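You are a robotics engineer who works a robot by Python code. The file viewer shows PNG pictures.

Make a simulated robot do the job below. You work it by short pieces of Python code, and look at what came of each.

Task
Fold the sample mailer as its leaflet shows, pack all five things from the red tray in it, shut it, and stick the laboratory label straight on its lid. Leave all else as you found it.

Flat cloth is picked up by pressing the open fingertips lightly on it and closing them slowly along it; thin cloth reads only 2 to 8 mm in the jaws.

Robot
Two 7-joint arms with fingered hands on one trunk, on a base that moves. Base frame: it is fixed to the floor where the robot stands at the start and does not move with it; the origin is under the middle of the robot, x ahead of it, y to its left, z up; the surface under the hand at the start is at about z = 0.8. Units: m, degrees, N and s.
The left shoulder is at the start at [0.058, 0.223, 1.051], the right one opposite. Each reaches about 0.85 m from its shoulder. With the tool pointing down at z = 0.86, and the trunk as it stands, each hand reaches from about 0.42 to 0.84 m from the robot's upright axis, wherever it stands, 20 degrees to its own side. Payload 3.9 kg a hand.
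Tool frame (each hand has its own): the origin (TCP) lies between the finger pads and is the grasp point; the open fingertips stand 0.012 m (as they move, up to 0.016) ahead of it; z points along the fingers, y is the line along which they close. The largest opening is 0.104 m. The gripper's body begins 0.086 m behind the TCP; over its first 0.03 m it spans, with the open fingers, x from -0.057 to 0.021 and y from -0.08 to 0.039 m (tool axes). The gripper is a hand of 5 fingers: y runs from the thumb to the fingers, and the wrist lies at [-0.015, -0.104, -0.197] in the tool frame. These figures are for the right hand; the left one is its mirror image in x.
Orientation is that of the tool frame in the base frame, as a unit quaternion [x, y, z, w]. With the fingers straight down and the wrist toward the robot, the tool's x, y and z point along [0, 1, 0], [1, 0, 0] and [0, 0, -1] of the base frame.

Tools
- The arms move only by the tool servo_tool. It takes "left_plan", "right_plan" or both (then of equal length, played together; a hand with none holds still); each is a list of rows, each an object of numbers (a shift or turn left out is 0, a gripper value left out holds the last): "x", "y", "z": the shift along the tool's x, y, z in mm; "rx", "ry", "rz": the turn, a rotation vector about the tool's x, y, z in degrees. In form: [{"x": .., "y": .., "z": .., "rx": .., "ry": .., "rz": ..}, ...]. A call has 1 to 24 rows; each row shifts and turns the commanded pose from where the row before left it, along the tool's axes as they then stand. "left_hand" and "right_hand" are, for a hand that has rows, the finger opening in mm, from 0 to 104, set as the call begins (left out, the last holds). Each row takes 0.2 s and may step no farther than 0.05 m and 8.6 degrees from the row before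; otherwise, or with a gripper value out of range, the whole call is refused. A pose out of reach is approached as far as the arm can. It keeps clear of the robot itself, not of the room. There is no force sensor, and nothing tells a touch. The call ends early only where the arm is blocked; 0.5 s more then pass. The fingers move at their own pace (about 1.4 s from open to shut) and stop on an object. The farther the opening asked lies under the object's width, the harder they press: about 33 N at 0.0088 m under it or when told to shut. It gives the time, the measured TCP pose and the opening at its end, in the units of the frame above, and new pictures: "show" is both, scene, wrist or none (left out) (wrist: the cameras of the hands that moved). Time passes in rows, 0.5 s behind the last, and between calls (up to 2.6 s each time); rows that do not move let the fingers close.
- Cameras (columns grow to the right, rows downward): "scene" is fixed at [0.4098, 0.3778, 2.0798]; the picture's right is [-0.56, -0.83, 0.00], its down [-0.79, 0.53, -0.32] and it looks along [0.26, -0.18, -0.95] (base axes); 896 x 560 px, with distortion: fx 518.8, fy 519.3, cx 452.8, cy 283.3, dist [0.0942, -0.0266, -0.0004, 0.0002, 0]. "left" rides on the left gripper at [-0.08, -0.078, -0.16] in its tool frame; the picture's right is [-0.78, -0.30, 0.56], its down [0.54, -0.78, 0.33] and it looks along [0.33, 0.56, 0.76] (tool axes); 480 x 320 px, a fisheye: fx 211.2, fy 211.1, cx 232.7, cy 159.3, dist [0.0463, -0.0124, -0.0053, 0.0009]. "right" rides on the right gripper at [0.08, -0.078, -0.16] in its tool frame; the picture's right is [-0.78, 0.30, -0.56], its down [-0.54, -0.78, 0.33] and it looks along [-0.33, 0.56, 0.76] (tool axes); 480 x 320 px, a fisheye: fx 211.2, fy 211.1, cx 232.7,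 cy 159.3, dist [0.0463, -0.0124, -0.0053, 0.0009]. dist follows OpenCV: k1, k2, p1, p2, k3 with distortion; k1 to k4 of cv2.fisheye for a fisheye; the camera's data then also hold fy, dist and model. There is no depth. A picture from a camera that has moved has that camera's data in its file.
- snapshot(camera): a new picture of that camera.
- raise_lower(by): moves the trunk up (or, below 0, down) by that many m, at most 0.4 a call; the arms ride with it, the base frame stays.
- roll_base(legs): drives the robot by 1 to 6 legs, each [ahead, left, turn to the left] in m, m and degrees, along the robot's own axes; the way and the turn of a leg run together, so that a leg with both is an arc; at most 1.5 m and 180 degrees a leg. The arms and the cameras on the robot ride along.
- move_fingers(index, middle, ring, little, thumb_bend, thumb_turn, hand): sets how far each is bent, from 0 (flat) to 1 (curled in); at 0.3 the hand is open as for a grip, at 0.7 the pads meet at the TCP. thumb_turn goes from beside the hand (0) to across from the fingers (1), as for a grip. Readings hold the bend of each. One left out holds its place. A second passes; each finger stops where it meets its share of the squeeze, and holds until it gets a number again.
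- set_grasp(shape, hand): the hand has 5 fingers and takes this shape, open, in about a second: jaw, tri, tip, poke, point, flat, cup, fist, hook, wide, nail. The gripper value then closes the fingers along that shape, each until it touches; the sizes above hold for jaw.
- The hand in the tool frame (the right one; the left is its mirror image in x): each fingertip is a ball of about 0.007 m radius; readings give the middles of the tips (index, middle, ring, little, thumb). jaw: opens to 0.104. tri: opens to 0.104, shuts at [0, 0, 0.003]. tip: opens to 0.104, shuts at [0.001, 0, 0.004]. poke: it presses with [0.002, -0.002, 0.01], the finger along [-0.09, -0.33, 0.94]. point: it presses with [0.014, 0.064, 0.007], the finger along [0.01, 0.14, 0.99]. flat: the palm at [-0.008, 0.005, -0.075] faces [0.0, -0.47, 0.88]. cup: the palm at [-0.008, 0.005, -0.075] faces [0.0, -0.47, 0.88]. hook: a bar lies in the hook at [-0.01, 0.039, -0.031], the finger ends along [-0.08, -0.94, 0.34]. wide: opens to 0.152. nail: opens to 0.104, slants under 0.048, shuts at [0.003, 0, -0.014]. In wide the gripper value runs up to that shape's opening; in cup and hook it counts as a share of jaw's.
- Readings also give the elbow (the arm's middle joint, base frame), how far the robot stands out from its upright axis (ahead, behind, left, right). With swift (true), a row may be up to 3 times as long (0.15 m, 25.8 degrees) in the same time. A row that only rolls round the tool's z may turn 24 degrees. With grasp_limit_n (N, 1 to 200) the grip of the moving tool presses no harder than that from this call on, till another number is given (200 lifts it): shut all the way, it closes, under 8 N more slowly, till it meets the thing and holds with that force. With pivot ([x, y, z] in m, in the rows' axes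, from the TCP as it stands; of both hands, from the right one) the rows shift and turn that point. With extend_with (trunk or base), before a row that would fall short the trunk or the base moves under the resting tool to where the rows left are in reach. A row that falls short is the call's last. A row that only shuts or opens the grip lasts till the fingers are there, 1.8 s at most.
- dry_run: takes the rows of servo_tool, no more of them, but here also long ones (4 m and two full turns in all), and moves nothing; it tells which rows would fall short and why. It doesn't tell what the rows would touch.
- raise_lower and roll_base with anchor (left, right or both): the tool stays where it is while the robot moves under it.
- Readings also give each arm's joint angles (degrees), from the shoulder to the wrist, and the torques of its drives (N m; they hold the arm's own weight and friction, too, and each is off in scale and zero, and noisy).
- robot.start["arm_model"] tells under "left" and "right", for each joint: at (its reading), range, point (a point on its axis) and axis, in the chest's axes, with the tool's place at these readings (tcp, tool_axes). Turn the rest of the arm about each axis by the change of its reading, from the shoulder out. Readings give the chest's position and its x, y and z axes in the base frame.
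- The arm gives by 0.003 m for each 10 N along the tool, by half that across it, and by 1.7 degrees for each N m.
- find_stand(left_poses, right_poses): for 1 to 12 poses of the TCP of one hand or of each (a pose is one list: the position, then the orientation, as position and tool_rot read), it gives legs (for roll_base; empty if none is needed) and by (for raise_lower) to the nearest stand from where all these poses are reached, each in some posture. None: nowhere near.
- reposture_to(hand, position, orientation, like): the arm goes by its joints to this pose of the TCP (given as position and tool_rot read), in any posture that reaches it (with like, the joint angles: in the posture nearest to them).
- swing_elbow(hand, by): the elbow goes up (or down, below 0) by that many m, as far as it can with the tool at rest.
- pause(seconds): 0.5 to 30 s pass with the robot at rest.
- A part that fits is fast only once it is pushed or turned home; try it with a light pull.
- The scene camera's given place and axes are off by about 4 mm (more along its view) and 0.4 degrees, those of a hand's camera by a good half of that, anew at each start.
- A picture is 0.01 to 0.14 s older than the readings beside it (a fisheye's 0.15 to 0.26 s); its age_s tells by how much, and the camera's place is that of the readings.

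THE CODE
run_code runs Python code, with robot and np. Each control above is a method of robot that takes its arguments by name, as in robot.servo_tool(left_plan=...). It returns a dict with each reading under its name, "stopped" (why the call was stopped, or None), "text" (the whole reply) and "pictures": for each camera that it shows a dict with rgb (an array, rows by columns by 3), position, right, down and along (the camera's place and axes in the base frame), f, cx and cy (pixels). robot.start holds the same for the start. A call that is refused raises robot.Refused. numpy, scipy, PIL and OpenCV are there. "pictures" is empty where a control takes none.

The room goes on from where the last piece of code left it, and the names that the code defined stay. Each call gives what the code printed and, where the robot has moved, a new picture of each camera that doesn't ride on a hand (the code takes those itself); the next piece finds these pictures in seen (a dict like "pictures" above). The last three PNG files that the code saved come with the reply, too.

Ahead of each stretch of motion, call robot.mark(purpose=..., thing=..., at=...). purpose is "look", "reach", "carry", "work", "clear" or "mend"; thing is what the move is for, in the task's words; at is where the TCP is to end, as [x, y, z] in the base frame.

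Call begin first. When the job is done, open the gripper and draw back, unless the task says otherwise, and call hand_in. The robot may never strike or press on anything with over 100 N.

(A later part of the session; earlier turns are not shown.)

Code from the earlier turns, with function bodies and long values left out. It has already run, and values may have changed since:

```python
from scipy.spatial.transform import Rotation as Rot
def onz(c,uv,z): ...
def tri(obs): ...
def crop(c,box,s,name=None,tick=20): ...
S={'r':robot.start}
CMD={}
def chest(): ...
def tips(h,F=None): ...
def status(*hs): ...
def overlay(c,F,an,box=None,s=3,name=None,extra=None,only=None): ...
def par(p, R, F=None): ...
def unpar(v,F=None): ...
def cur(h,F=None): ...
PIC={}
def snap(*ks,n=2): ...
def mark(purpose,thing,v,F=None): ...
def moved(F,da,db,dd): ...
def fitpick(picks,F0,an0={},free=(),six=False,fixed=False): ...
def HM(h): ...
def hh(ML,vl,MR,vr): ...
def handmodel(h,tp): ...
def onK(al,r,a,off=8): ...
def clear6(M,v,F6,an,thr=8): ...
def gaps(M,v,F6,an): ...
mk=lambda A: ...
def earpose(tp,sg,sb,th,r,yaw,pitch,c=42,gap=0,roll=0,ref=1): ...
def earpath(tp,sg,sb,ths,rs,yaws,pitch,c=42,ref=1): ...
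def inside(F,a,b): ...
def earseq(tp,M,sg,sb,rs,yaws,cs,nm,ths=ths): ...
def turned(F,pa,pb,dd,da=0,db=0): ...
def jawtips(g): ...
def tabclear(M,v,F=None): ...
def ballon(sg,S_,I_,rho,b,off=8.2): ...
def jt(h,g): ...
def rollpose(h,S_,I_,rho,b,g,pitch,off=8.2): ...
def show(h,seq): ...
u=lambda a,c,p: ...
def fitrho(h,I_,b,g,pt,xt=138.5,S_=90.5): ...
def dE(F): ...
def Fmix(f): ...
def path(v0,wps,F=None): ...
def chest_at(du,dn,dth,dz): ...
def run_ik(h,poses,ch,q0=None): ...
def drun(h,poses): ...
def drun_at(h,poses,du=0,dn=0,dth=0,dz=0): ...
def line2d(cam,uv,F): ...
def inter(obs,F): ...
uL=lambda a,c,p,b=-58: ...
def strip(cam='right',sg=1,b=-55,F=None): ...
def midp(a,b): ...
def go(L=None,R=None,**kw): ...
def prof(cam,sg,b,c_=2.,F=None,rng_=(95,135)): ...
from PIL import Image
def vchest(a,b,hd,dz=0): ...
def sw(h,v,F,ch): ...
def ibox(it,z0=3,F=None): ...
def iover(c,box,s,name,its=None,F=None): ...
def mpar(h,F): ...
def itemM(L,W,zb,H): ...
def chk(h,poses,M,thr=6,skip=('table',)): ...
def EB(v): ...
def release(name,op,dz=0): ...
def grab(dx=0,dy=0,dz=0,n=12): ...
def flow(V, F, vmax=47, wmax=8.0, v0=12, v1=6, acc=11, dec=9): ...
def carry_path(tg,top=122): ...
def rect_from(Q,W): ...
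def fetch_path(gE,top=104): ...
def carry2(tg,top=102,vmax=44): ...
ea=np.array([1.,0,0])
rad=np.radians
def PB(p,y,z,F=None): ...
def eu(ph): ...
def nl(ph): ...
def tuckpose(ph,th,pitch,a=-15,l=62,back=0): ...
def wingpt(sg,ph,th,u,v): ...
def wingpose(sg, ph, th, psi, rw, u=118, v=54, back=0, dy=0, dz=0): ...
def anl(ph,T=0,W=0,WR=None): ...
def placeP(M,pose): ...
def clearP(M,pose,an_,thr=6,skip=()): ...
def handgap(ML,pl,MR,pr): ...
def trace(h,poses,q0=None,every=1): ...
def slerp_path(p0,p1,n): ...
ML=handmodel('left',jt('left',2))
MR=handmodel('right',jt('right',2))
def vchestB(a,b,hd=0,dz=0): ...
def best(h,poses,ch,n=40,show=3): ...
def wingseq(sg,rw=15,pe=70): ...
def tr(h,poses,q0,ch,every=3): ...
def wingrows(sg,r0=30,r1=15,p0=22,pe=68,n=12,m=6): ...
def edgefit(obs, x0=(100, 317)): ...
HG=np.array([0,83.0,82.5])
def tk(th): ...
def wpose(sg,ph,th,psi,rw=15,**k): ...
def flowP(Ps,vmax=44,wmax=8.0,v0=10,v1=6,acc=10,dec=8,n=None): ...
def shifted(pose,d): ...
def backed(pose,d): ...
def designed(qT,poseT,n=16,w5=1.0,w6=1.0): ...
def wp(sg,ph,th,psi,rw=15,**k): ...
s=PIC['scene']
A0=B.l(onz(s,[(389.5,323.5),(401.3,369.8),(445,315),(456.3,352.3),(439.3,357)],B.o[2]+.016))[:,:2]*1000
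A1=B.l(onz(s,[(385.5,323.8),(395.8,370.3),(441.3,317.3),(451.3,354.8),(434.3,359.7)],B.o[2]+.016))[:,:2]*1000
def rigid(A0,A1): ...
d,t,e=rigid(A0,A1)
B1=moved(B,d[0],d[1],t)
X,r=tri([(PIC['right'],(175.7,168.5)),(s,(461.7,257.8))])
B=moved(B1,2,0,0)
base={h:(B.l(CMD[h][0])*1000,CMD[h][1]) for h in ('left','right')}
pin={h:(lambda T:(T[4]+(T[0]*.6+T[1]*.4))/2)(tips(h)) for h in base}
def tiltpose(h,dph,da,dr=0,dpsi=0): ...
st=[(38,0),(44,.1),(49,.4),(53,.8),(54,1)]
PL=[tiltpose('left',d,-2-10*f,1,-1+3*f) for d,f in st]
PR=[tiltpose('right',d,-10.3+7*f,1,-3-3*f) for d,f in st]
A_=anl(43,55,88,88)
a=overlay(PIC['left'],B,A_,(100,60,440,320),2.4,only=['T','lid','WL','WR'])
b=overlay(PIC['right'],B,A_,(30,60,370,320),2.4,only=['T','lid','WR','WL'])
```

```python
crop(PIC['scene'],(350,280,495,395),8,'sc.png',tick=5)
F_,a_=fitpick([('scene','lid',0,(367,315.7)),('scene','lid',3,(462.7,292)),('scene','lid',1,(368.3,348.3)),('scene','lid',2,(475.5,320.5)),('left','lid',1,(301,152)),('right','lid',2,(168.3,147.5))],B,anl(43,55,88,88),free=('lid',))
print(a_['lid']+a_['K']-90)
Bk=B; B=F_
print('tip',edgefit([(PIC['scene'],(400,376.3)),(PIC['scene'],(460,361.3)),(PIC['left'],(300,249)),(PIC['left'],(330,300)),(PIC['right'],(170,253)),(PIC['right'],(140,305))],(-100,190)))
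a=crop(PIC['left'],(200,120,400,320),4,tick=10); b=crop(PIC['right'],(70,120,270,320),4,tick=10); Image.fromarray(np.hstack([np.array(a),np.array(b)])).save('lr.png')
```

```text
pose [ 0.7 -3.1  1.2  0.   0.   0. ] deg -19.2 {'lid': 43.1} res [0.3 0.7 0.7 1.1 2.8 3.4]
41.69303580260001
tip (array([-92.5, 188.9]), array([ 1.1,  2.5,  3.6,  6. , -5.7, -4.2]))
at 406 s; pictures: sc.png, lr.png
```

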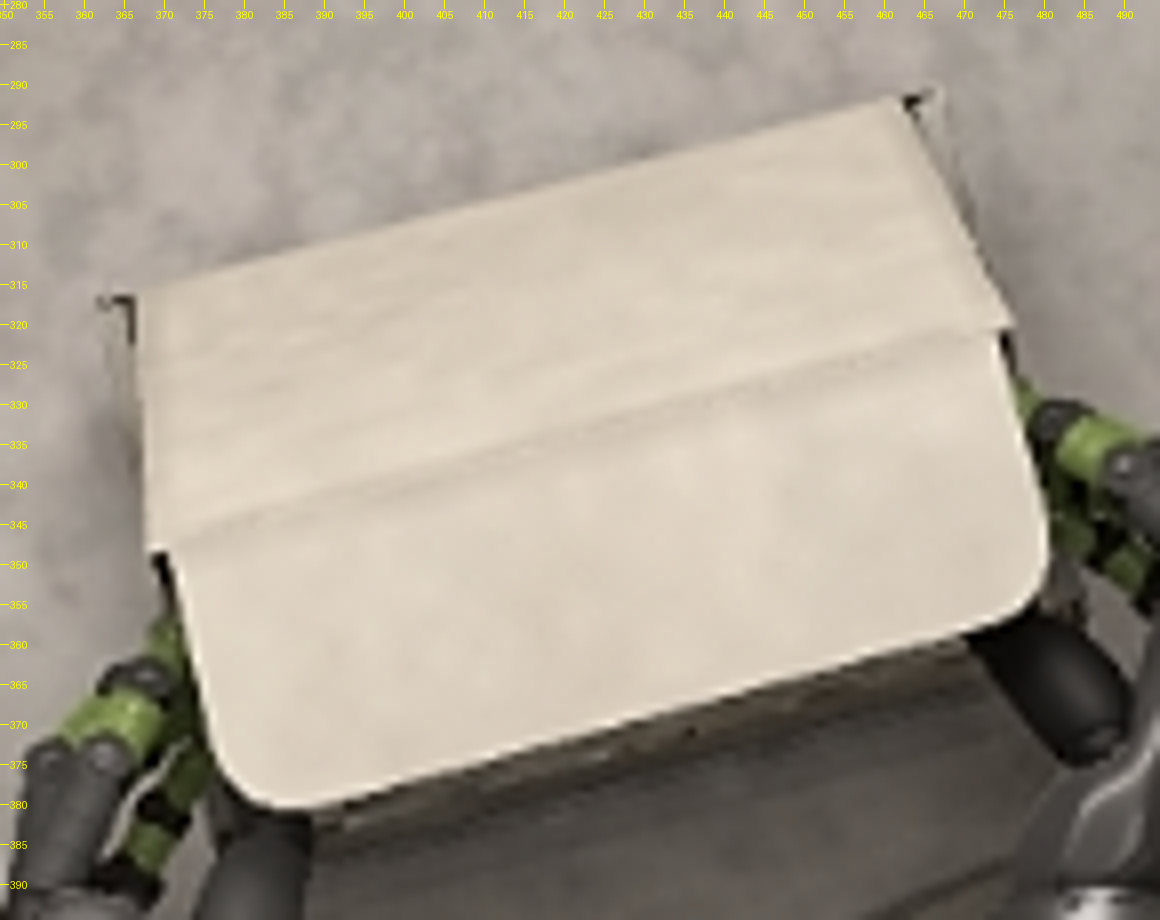

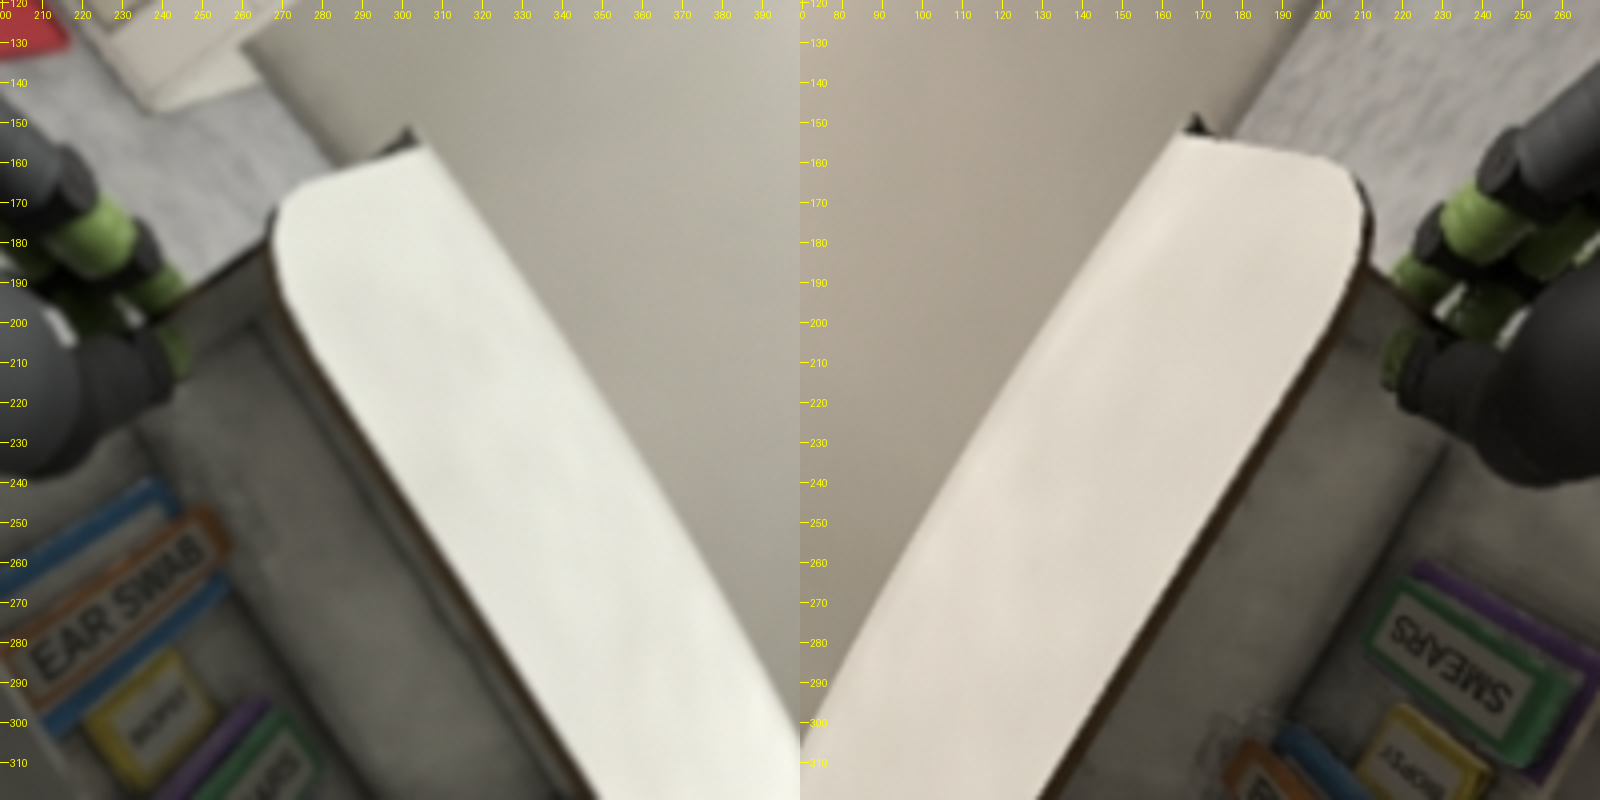

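```python
def lidgrip(ph,th,uf=98,l=56,a=-10,g=None,press=0):
    Pf=HG+a*ea+uf*eu(ph)+(8.3-press)*nl(ph); Pt=HG+a*ea+160*eu(ph)+l*eu(ph+th)+9*nl(ph+th)
    d=np.linalg.norm(Pf-Pt); y=(Pf-Pt)/d; z=np.cross(-ea,y); t=1.5/d; y,z=y-t*z,z+t*y
    gg=d-15 if g is None else g
    return PB(Pf-y*(gg/2+7)-z*4,y,z),gg
gp,gg=lidgrip(42,55,g=104,press=1.5); print(par(*gp,B).round(1),lidgrip(42,55)[1])
c0=CMD['left']; w1=shifted(backed(c0,62),[0,0,6]); w2=(B.w([-.115,-.150,.215]),slerp_path(c0,gp,20)[6][1]); w3=(B.w([-.05,-.085,.258]),slerp_path(c0,gp,20)[15][1])
PL=flowP([c0,w1,w2,w3,backed(gp,32),gp],v1=5,dec=7); M=handmodel('left',jt('left',104)); A_=anl(42,55,87,87)
print(len(PL),[(i,clearP(M,p,A_,8)) for i,p in enumerate(PL) if clearP(M,p,A_,8)]); print([handgap(M,p,MR,CMD['right']) for p in PL])
qe=tr('left',PL,np.array(S['r']['left_joint angles']),chest(),every=2)
seq=[lidgrip(*s) for s in ((46,60,98,56),(50,72,98,55),(54,88,98,53),(58,103,98,51),(68,103,98,51))]; print([(par(*p,B).round().tolist(),round(g_)) for p,g_ in seq]); tr('left',[p for p,_ in seq],qe,chest(),every=1)
```

```text
[-10.  -30.7 185.8   0.  -22.1   0. ] 97.70656536434946
21 [(19, [('f0', 'lid', 4), ('f1', 'lid', 4), ('f2', 'lid', 8), ('th', 'T', 8)]), (20, [('f0', 'lid', -2), ('f1', 'lid', -2), ('f2', 'lid', 2), ('th', 'T', 3)])]
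[65, 75, 90, 106, 116, 109, 105, 106, 109, 112, 113, 106, 100, 96, 96, 101, 109, 120, 113, 107, 105]
  0 0 [ 28.  29. -58. 121. -39. -89. 153.] dq 1 m 19 elb [-351. -391.   93.]
  2 0 [ 25.  33. -58. 131. -41. -94. 152.] dq 6 m 13 elb [-373. -413.   95.]
  4 6 [  27.   34.  -57.  143.  -31. -100.  135.] dq 9 m 1 elb [-377. -403.  103.]
  6 39 [  25.   21.  -39.  143.  -16. -102.  104.] dq 18 m 1 elb [-315. -393.   75.]
  8 29 [  45.   29.  -37.  143.   18. -114.  104.] dq 25 m 1 elb [-360. -319.  151.]
  10 0 [  60.   34.  -42.  139.   40. -114.  104.] dq 9 m 1 elb [-384. -286.  216.]
  12 0 [  70.   28.  -45.  124.   51. -114.   91.] dq 8 m 1 elb [-355. -250.  253.]
  14 0 [  78.   21.  -50.  105.   57. -114.   76.] dq 10 m 1 elb [-314. -222.  287.]
  16 0 [  83.   13.  -55.   84.   59. -110.   60.] dq 10 m 5 elb [-268. -206.  309.]
  18 0 [  82.   10.  -59.   77.   58. -107.   54.] dq 2 m 8 elb [-251. -204.  302.]
  20 0 [  79.   11.  -59.   80.   57. -106.   56.] dq 1 m 9 elb [-257. -207.  289.]
  min margin 1
[([-10.0, -34.0, 175.0, 0.0, -15.0, 0.0], 96), ([-10.0, -38.0, 161.0, 0.0, -6.0, 0.0], 90), ([-10.0, -39.0, 147.0, 0.0, 5.0, 0.0], 80), ([-10.0, -37.0, 135.0, 0.0, 14.0, 0.0], 69), ([-10.0, -44.0, 113.0, 0.0, 24.0, 0.0], 69)]
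  0 0 [  77.   14.  -61.   89.   52. -104.   60.] dq 9 m 11 elb [-273. -213.  276.]
  1 0 [  74.   17.  -64.   99.   44. -100.   65.] dq 10 m 15 elb [-291. -222.  261.]
  2 0 [ 71.  20. -69. 107.  32. -97.  70.] dq 11 m 18 elb [-306. -231.  246.]
  3 0 [ 69.  22. -74. 112.  20. -94.  75.] dq 12 m 21 elb [-316. -240.  233.]
  4 0 [ 65.  24. -81. 116.   4. -92.  81.] dq 16 m 23 elb [-324. -254.  212.]
  min margin 11
at 406 s; pictures: none, as the robot has not moved
```

```python
w1=shifted(backed(c0,42),[-4,0,0]); w2=unpar([-205,-85,165,45,0,-65],B); w3=unpar([-175,-55,240,18,-5,-40],B); w4=unpar([-75,-30,250,3,-17,-14],B)
PL=flowP([c0,w1,w2,w3,w4,shifted(backed(gp,22),[-5,0,0]),gp],v1=5,dec=7)
print(len(PL),[(i,clearP(M,p,A_,12)) for i,p in enumerate(PL) if clearP(M,p,A_,12)]); print([handgap(M,p,MR,CMD['right']) for p in PL])
qe=tr('left',PL,np.array(S['r']['left_joint angles']),chest(),every=2); drun('left',PL)
```

```text
22 [(20, [('f0', 'lid', 3), ('f1', 'lid', 3), ('f2', 'lid', 7), ('th', 'T', 8)]), (21, [('f0', 'lid', -2), ('f1', 'lid', -2), ('f2', 'lid', 2), ('th', 'T', 3)])]
[63, 70, 97, 147, 193, 205, 212, 215, 219, 222, 222, 217, 207, 194, 179, 162, 146, 134, 126, 116, 108, 105]
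  0 0 [ 28.  28. -58. 121. -39. -89. 153.] dq 1 m 19 elb [-349. -391.   92.]
  2 0 [ 25.  35. -57. 130. -38. -91. 153.] dq 5 m 14 elb [-382. -413.  102.]
  4 0 [ 24.  56. -50. 137. -19. -72. 154.] dq 11 m 7 elb [-472. -447.  179.]
  6 0 [ 31.  71. -48. 136.   1. -53. 147.] dq 11 m 8 elb [-514. -463.  257.]
  8 0 [ 48.  74. -51. 132.  33. -47. 119.] dq 17 m 12 elb [-519. -446.  290.]
  10 0 [ 64.  68. -54. 123.  61. -56.  91.] dq 13 m 21 elb [-506. -402.  299.]
  12 0 [ 75.  57. -56. 113.  73. -70.  75.] dq 7 m 31 elb [-475. -342.  305.]
  14 0 [ 84.  43. -61. 102.  76. -83.  66.] dq 7 m 32 elb [-420. -277.  324.]
  16 0 [ 91.  27. -68.  88.  76. -93.  61.] dq 8 m 22 elb [-344. -226.  352.]
  18 0 [ 93.  16. -74.  78.  73. -97.  58.] dq 5 m 18 elb [-284. -206.  359.]
  20 0 [ 90.  15. -76.  79.  72. -96.  60.] dq 1 m 19 elb [-279. -204.  346.]
  21 0 [ 90.  15. -76.  80.  71. -96.  61.] dq 1 m 19 elb [-279. -205.  343.]
  min margin 7
['every row is in reach']
at 406 s; pictures: scene
```

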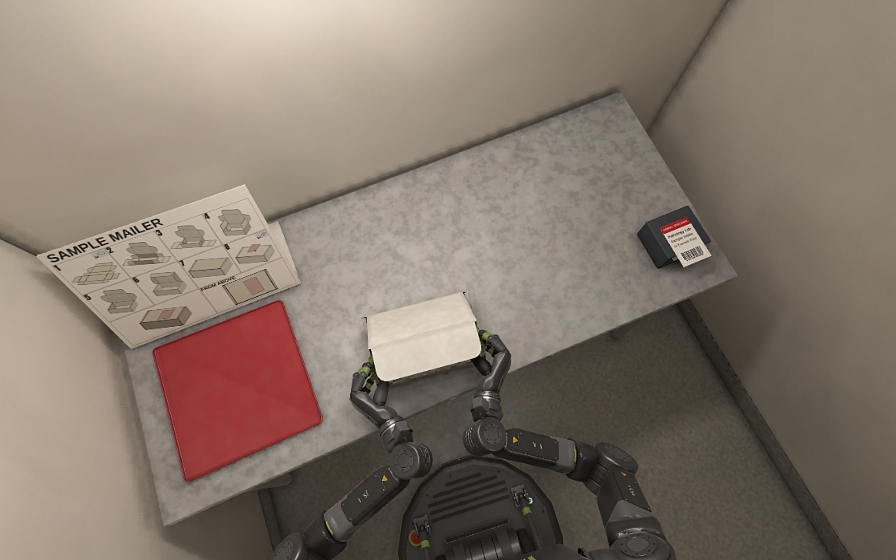

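```python
hov=backed(gp,20)
PL=[shifted(c0,[-2,0,2])]*2+flowP([shifted(c0,[-2,0,2]),shifted(w1,[0,0,2]),w2,w3,w4,hov],v1=8,dec=8)
mark('reach','mailer lid',par(*gp,B))
go(L=PL,lh=104,grasp_limit_n=20); status('right')
print(tips('left').round(1))
snap('left','right','scene',n=3); A_=anl(42,55,87,87)
a=overlay(PIC['left'],B,A_,(100,60,440,320),2.4,only=['T','lid','SR']); b=overlay(PIC['right'],B,A_,(30,60,370,320),2.4,only=['T','lid','WR','WL']); Image.fromarray(np.hstack([np.array(a),np.array(b)])).save('lr.png')
overlay(PIC['scene'],B,A_,(340,270,510,410),6,'sc.png',only=['T','lid','SL','SR'])
```

```text
NOTE ["left joints allow a turn about the tool's z of: [110.0, -80.0]"]
t 410.9 base [0.1519, 0.4433, -18.1] chest [0.1373, 0.4483, 1.1596]
left tcp [-11.1 -23.2 204.8] err [-1.1 -0.1  0.4] rot [-0.1  0.   0.3] open 0.0968 jaw 
   q [91.0, 14.8, -73.7, 78.7, 71.8, -97.5, 59.3] tau [16.69, -1.11, 6.74, 2.31, -0.31, 0.16, 0.21] elb [-277. -202.  352.]
t 410.9 base [0.1519, 0.4433, -18.1] chest [0.1373, 0.4483, 1.1596]
right tcp [114.9 -36.7 132.5] err [ 0.9 -0.8  0.3] rot [ 0.1 -0.   0.2] open 0.0001 jaw 
   q [23.9, 17.0, -52.7, 117.1, -47.4, -90.1, 146.5] tau [10.21, -0.61, 3.33, 4.12, -0.49, 0.59, 0.01] elb [ 321. -388.   65.]
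[[ -4.8  27.6 180. ]
 [-22.   29.4 179.3]
 [-37.4  32.9 182.3]
 [-54.   37.1 200.8]
 [-11.5 -77.7 225.3]]
at 415 s; pictures: scene, lr.png, sc.png
```

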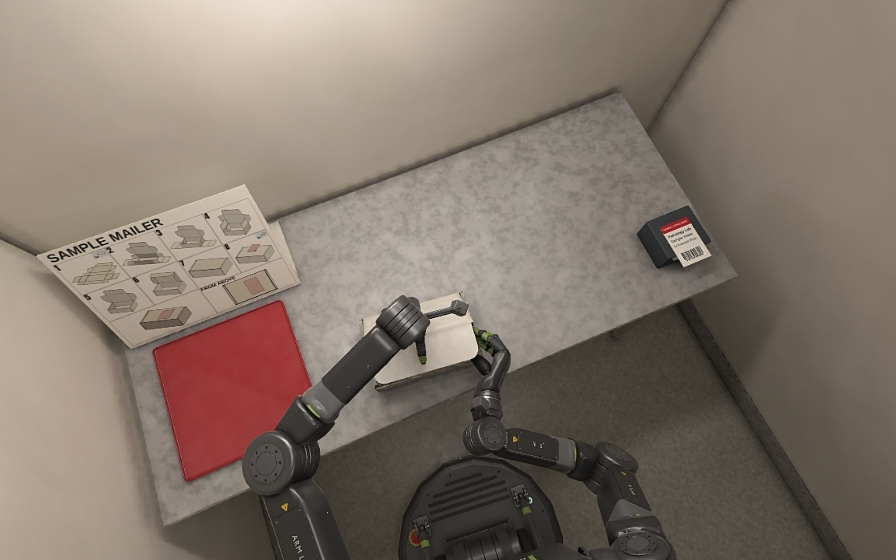

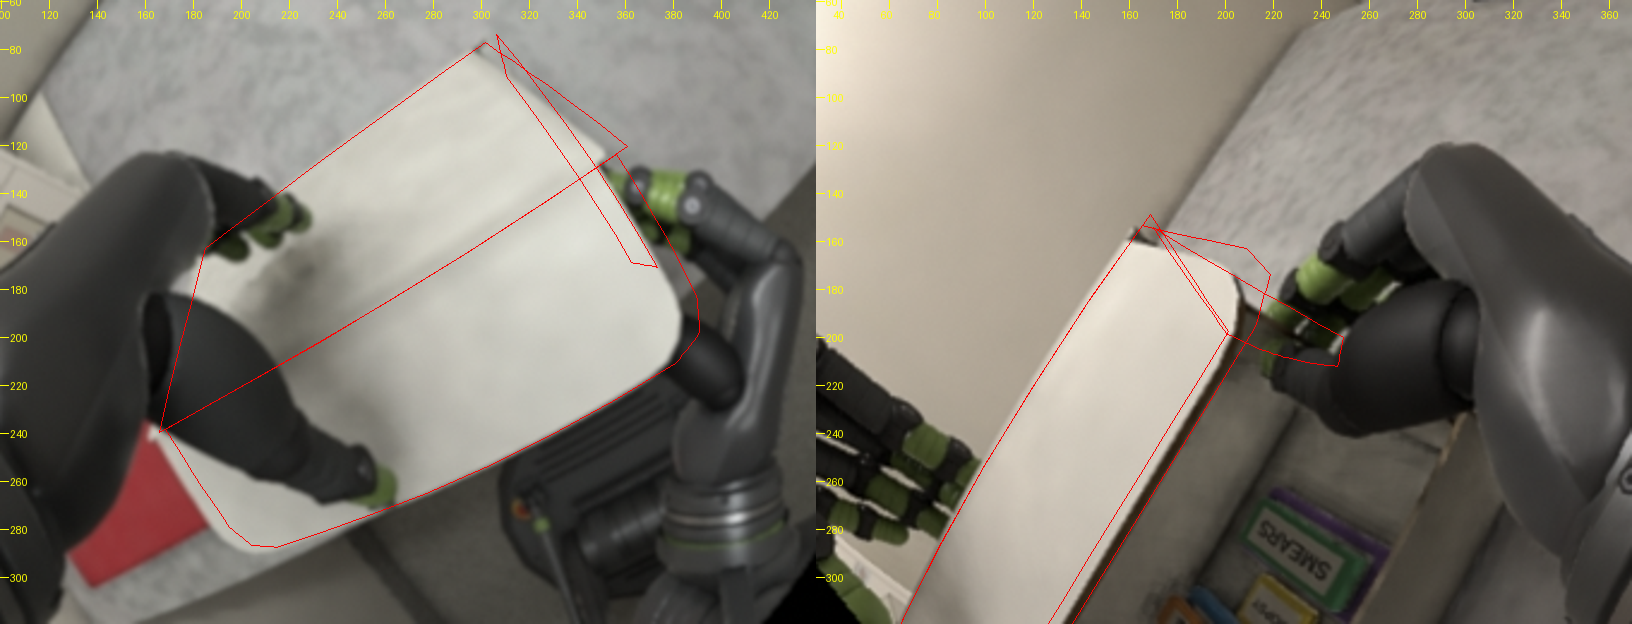

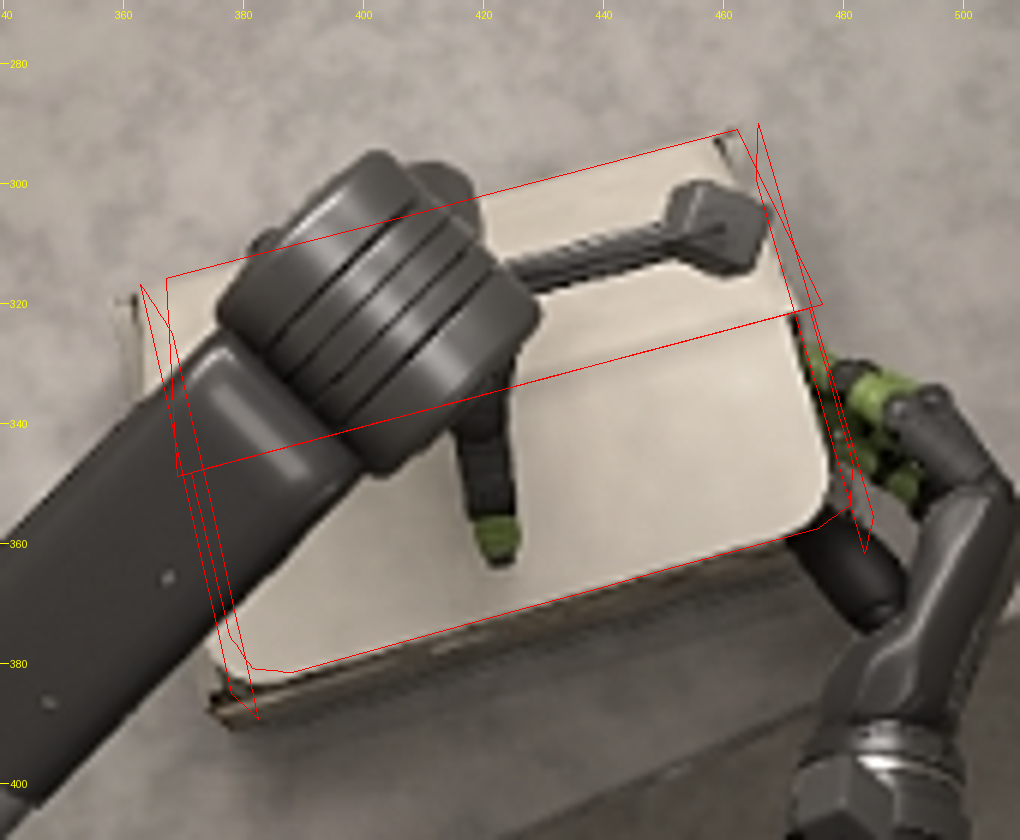

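```python
F_,a_=fitpick([('scene','lid',0,(362.7,318.5)),('scene','lid',3,(458,292.7)),('scene','lid',2,(471.5,321.3)),('scene','F',2,(376.5,388.5)),('left','lid',3,(297.5,80)),('left','lid',2,(351,124)),('right','lid',2,(163,154))],B,anl(42,55,87,87),free=('lid','F'))
print(a_['lid']+a_['K']-90); B=F_
overlay(PIC['left'],B,a_,(130,60,420,320),4,'l.png',only=['T','lid','SR','F'])
overlay(PIC['scene'],B,a_,(350,280,495,400),8,'sc.png',only=['T','lid','SL','SR','F'])
overlay(PIC['right'],B,a_,(100,120,400,320),4,'r.png',only=['T','lid','F','IR'])
```

```text
pose [-8.4 -1.3  0.7  0.   0.   0. ] deg -18.5 {'lid': 42.7, 'F': 86.0} res [0.9 0.6 1.3 0.4 1.1 1.3 2.4]
41.26568164523155
at 415 s; pictures: l.png, sc.png, r.png
```

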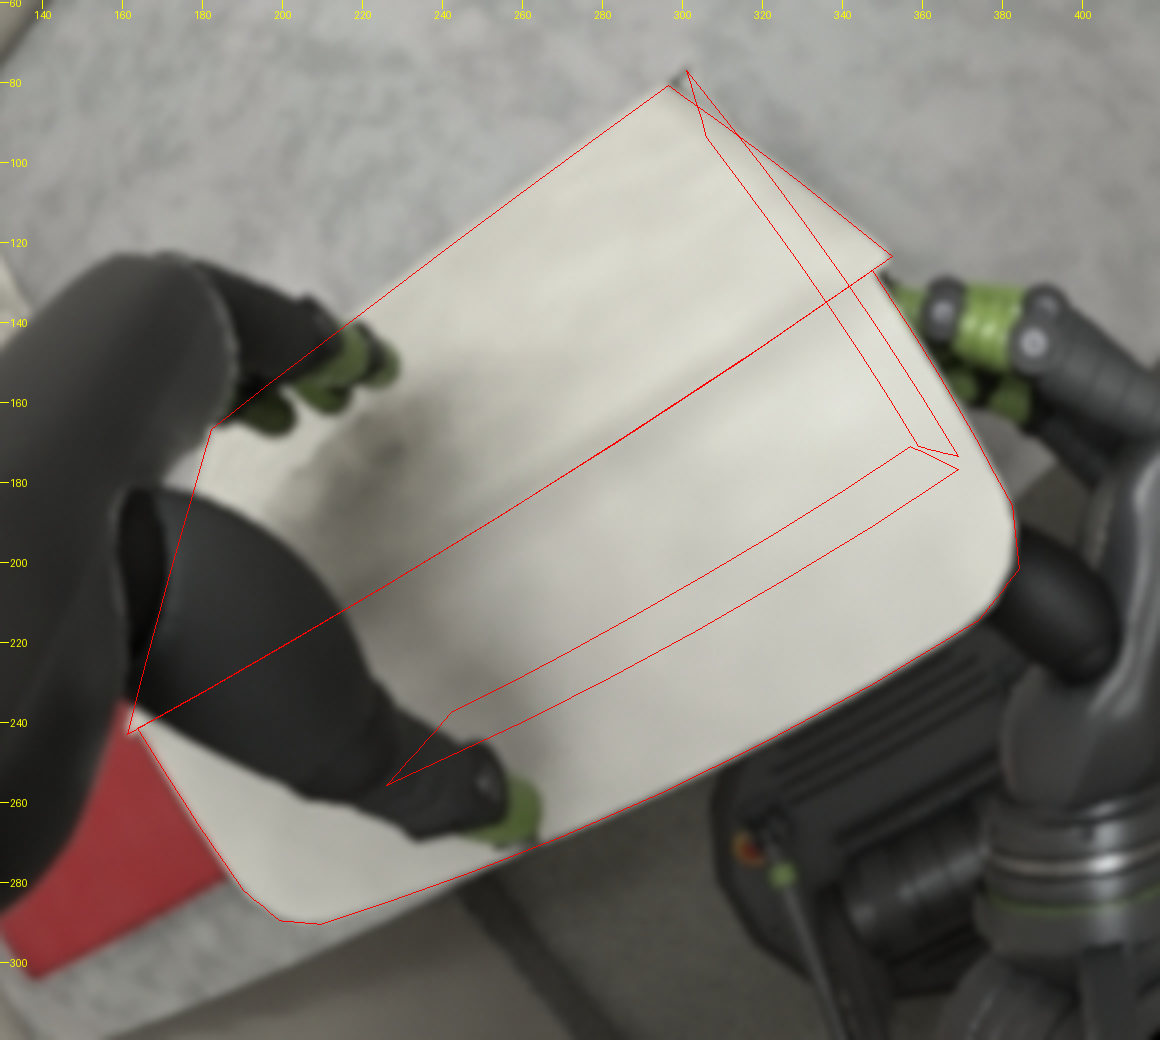

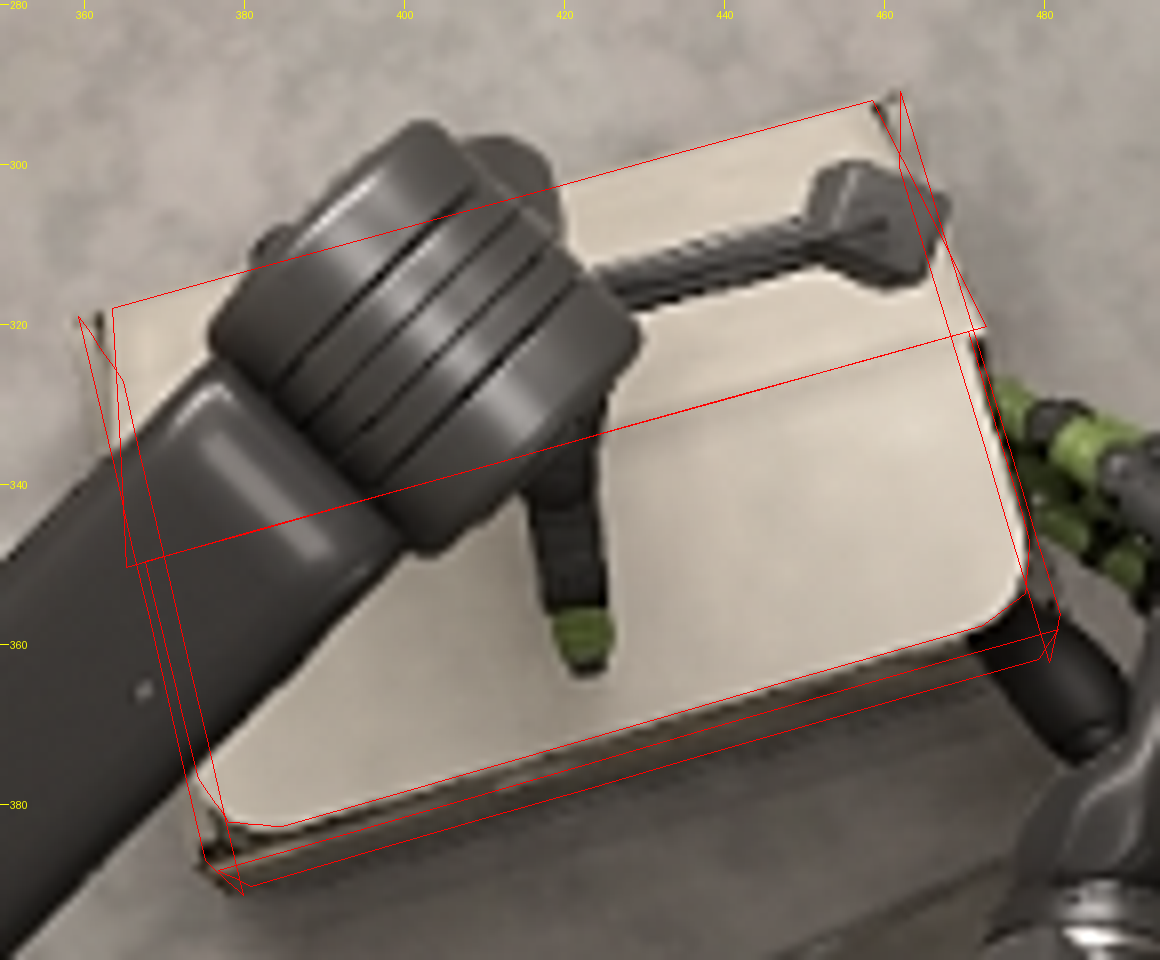

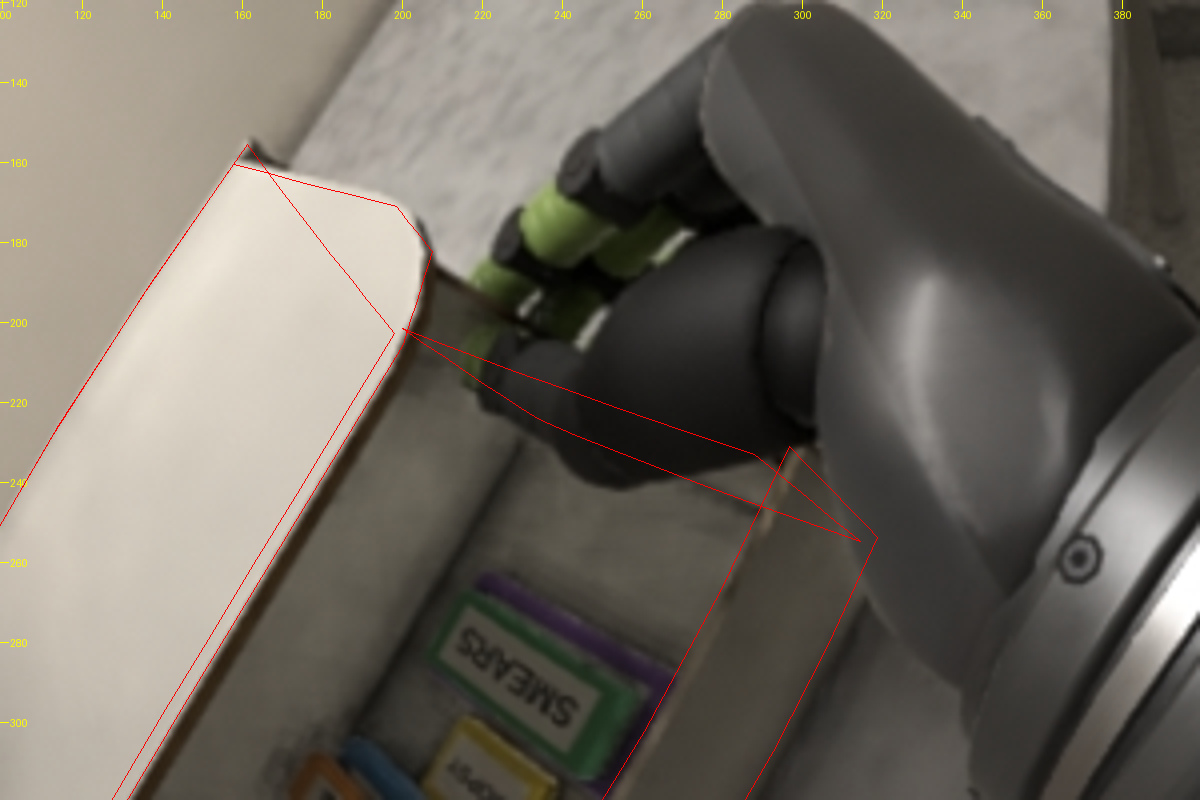

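```python
gp,_=lidgrip(41.5,55,a=-1,g=101,press=2.5)
mark('work','mailer lid',par(*gp,B))
go(L=slerp_path(CMD['left'],gp,3)); print(tips('left').round(1))
c0=CMD['right']; w1=shifted(backed(c0,38),[4,0,2]); pk=unpar([275,-70,140,-45,8,62],B)
PR=[c0]+flowP([c0,w1,(B.w([.19,-.085,.145]),slerp_path(c0,pk,10)[3][1]),pk],v1=10); M=handmodel('right',jt('right',36))
print([(i,clearP(M,p,anl(42,55,87,87),8)) for i,p in enumerate(PR) if clearP(M,p,anl(42,55,87,87),8)]); tr('right',PR,np.array(S['r']['right_joint angles']),chest(),every=3)
mark('clear','mailer right lid wing',par(*pk,B))
go(R=PR,rh=36,grasp_limit_n=20); status('left'); print(tips('left').round(1))
snap('left','right','scene',n=3); A_=anl(42,55,87,87)
overlay(PIC['left'],B,A_,(130,60,420,320),3,'l.png',only=['T','lid','SR']); overlay(PIC['right'],B,A_,(0,100,300,320),4,'r.png',only=['T','lid','F','WR','SR'])
```

```text
NOTE ["left joints allow a turn about the tool's z of: [110.0, -80.0]"]
t 416.6 base [0.1519, 0.4433, -18.1] chest [0.1374, 0.4483, 1.1596]
left tcp [ -3.4 -27.9 187.2] err [-2.4  1.   1.2] rot [ 0.2 -0.  -0.1] open 0.0968 jaw 
   q [89.2, 15.2, -74.3, 79.9, 71.2, -97.3, 61.1] tau [17.04, -1.88, 6.53, 1.91, -0.18, -0.05, 0.2] elb [-272. -199.  343.]
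[[  2.6  23.3 161.7]
 [-14.7  24.1 160.5]
 [-30.1  27.6 163.5]
 [-46.7  32.1 181.9]
 [ -3.5 -81.9 208.9]]
[(0, [('th', 'WR', 7)]), (1, [('th', 'WR', 7)])]
  0 0 [ 24.  17. -53. 117. -48. -90. 147.] dq 0 m 25 elb [ 324. -391.   65.]
  3 0 [ 19.  22. -53. 127. -48. -93. 144.] dq 5 m 17 elb [ 352. -416.   64.]
  6 0 [ 15.  52. -40. 137. -21. -74. 144.] dq 9 m 7 elb [ 492. -455.  152.]
  9 0 [ 14.  66. -35. 134. -10. -60. 146.] dq 3 m 10 elb [ 536. -471.  217.]
  min margin 7
NOTE ["right joints allow a turn about the tool's z of: [90.0, -70.0]"]
t 421.2 base [0.1519, 0.4433, -18.1] chest [0.1353, 0.4471, 1.1588]
right tcp [277.1 -70.9 139.3] err [ 2.1 -0.9 -0.7] rot [-0.1  0.3  0.1] open 0.0357 jaw 
   q [14.2, 65.2, -35.8, 134.3, -10.0, -60.7, 146.1] tau [8.69, 7.82, 6.59, 2.94, -1.07, 0.05, 0.05] elb [ 537. -471.  214.]
t 421.2 base [0.1519, 0.4433, -18.1] chest [0.1353, 0.4471, 1.1588]
left tcp [ -2.4 -28.4 188.4] err [-1.4  0.5  2.4] rot [-0.2  0.1 -0.3] open 0.0959 jaw 
   q [89.3, 15.2, -74.3, 80.0, 71.1, -97.3, 61.2] tau [16.08, -2.06, 6.33, 2.22, 0.08, 0.02, 0.11] elb [-274. -200.  340.]
[[  3.2  24.  162.5]
 [-13.9  23.8 162.2]
 [-29.3  27.2 165.2]
 [-45.8  31.5 183.7]
 [ -2.3 -82.6 209.7]]
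at 425 s; pictures: scene, l.png, r.png
```

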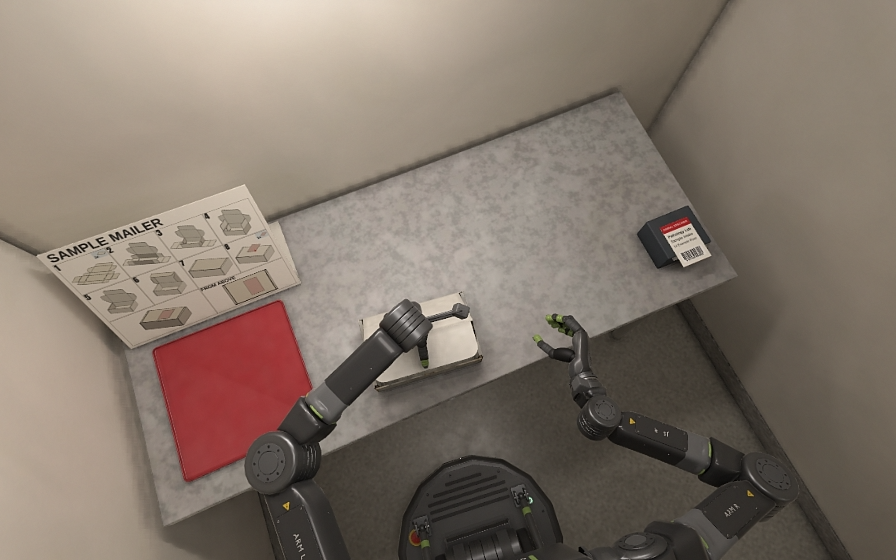

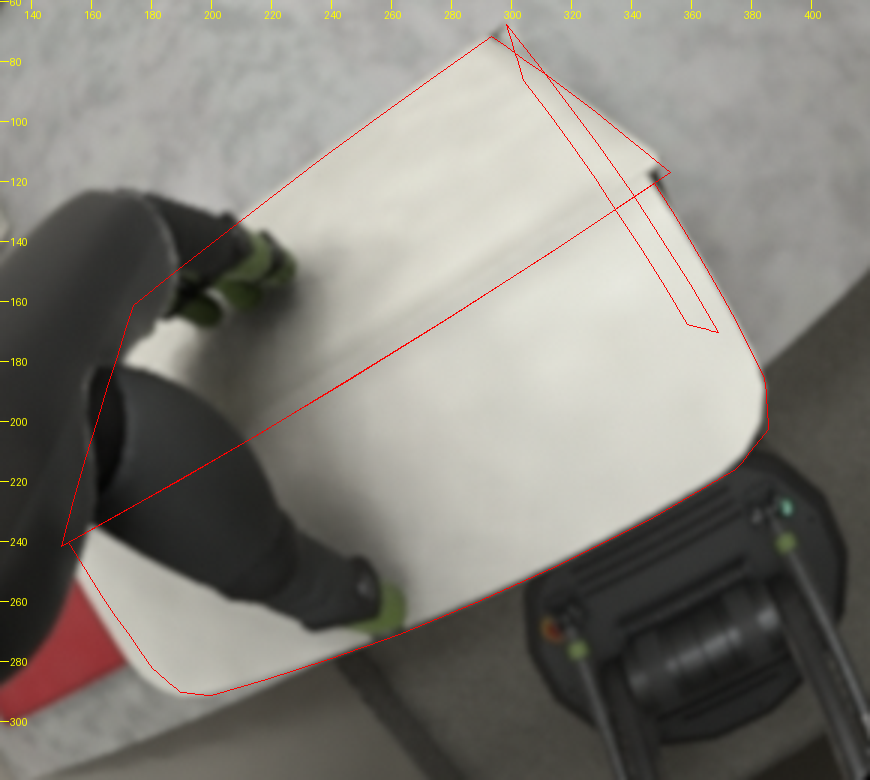

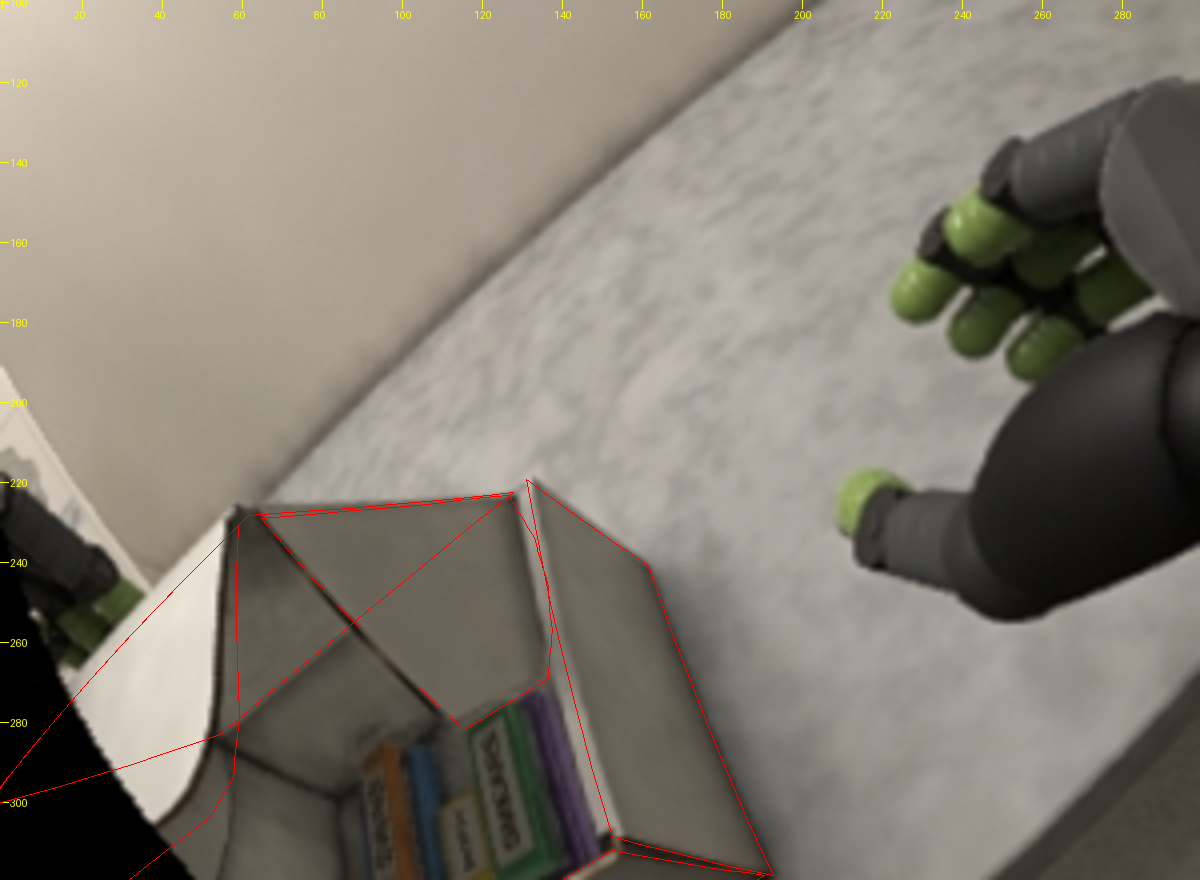

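```python
def seg(s0,s1,n,press=2.5):
    g1=lidgrip(*s1,a=-1)[1]; out=[]
    for f in np.arange(1,n+1)/n:
        s=np.array(s0)+(np.array(s1)-np.array(s0))*f; out.append(lidgrip(*s,a=-1,g=g1,press=press)[0])
    return out,g1
SS=[(41.5,55,98,57),(47,69,98,55),(52,86,98,53),(56,102,98,51)]
mark('work','mailer tuck flap',par(*lidgrip(*SS[-1],a=-1)[0],B))
for s0,s1 in zip(SS[:-1],SS[1:]):
    P,g1=seg(s0,s1,3); go(L=P,lh=round(float(g1),1),grasp_limit_n=25); print(round(g1,1),tips('left').round(1)[[0,1,4]].tolist())
snap('left','right','scene',n=3); A_=anl(55,98,87,87)
overlay(PIC['left'],B,A_,(130,40,440,320),3.5,'l.png',only=['T','lid','F']); overlay(PIC['right'],B,A_,(0,180,220,320),6,'r.png',only=['T','lid','F','SR']); overlay(PIC['scene'],B,A_,(350,280,495,400),7,'sc.png',only=['T','lid','SR','F'])
```

```text
NOTE ["left joints allow a turn about the tool's z of: [140.0, -110.0]"]
t 427.3 base [0.1519, 0.4433, -18.1] chest [0.1349, 0.447, 1.1586]
left tcp [ -1.7 -37.  169.1] err [-0.7 -1.4  1.3] rot [ 0.1 -0.  -0.1] open 0.0903 jaw 
   q [87.8, 19.9, -78.3, 94.3, 61.3, -92.1, 70.7] tau [14.39, -0.79, 6.7, 2.13, -0.34, -0.03, 0.07] elb [-297. -205.  328.]
91.3 [[3.5, 13.3, 155.3], [-12.7, 14.7, 156.2], [-1.4, -90.5, 176.7]]
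NOTE ["left joints allow a turn about the tool's z of: [210.0, -120.0]"]
t 428.5 base [0.1519, 0.4433, -18.1] chest [0.1348, 0.4479, 1.1601]
left tcp [ -1.3 -39.1 152.8] err [-0.3 -0.8  2. ] rot [-0.2 -0.  -0.2] open 0.0889 jaw 
   q [85.3, 22.6, -82.3, 105.1, 47.0, -89.7, 79.6] tau [13.87, -1.5, 6.23, 1.38, -0.86, 0.12, 0.17] elb [-311. -212.  316.]
81.1 [[4.3, 9.0, 149.3], [-13.2, 10.2, 149.4], [-1.4, -88.2, 147.8]]
NOTE ["left joints allow a turn about the tool's z of: [230.0, -100.0]"]
t 429.6 base [0.1519, 0.4433, -18.1] chest [0.1347, 0.4477, 1.1603]
left tcp [ -0.9 -39.3 141. ] err [ 0.1 -2.3  2.8] rot [-0.4 -0.1  0. ] open 0.0847 jaw 
   q [83.6, 23.8, -87.5, 111.3, 33.7, -88.9, 86.4] tau [13.99, -1.36, 6.27, 1.48, -0.92, -0.19, 0.18] elb [-317. -213.  310.]
70.0 [[4.6, 6.6, 144.7], [-11.8, 8.9, 146.7], [0.2, -84.8, 128.1]]
at 430 s; pictures: scene, l.png, r.png, sc.png
```

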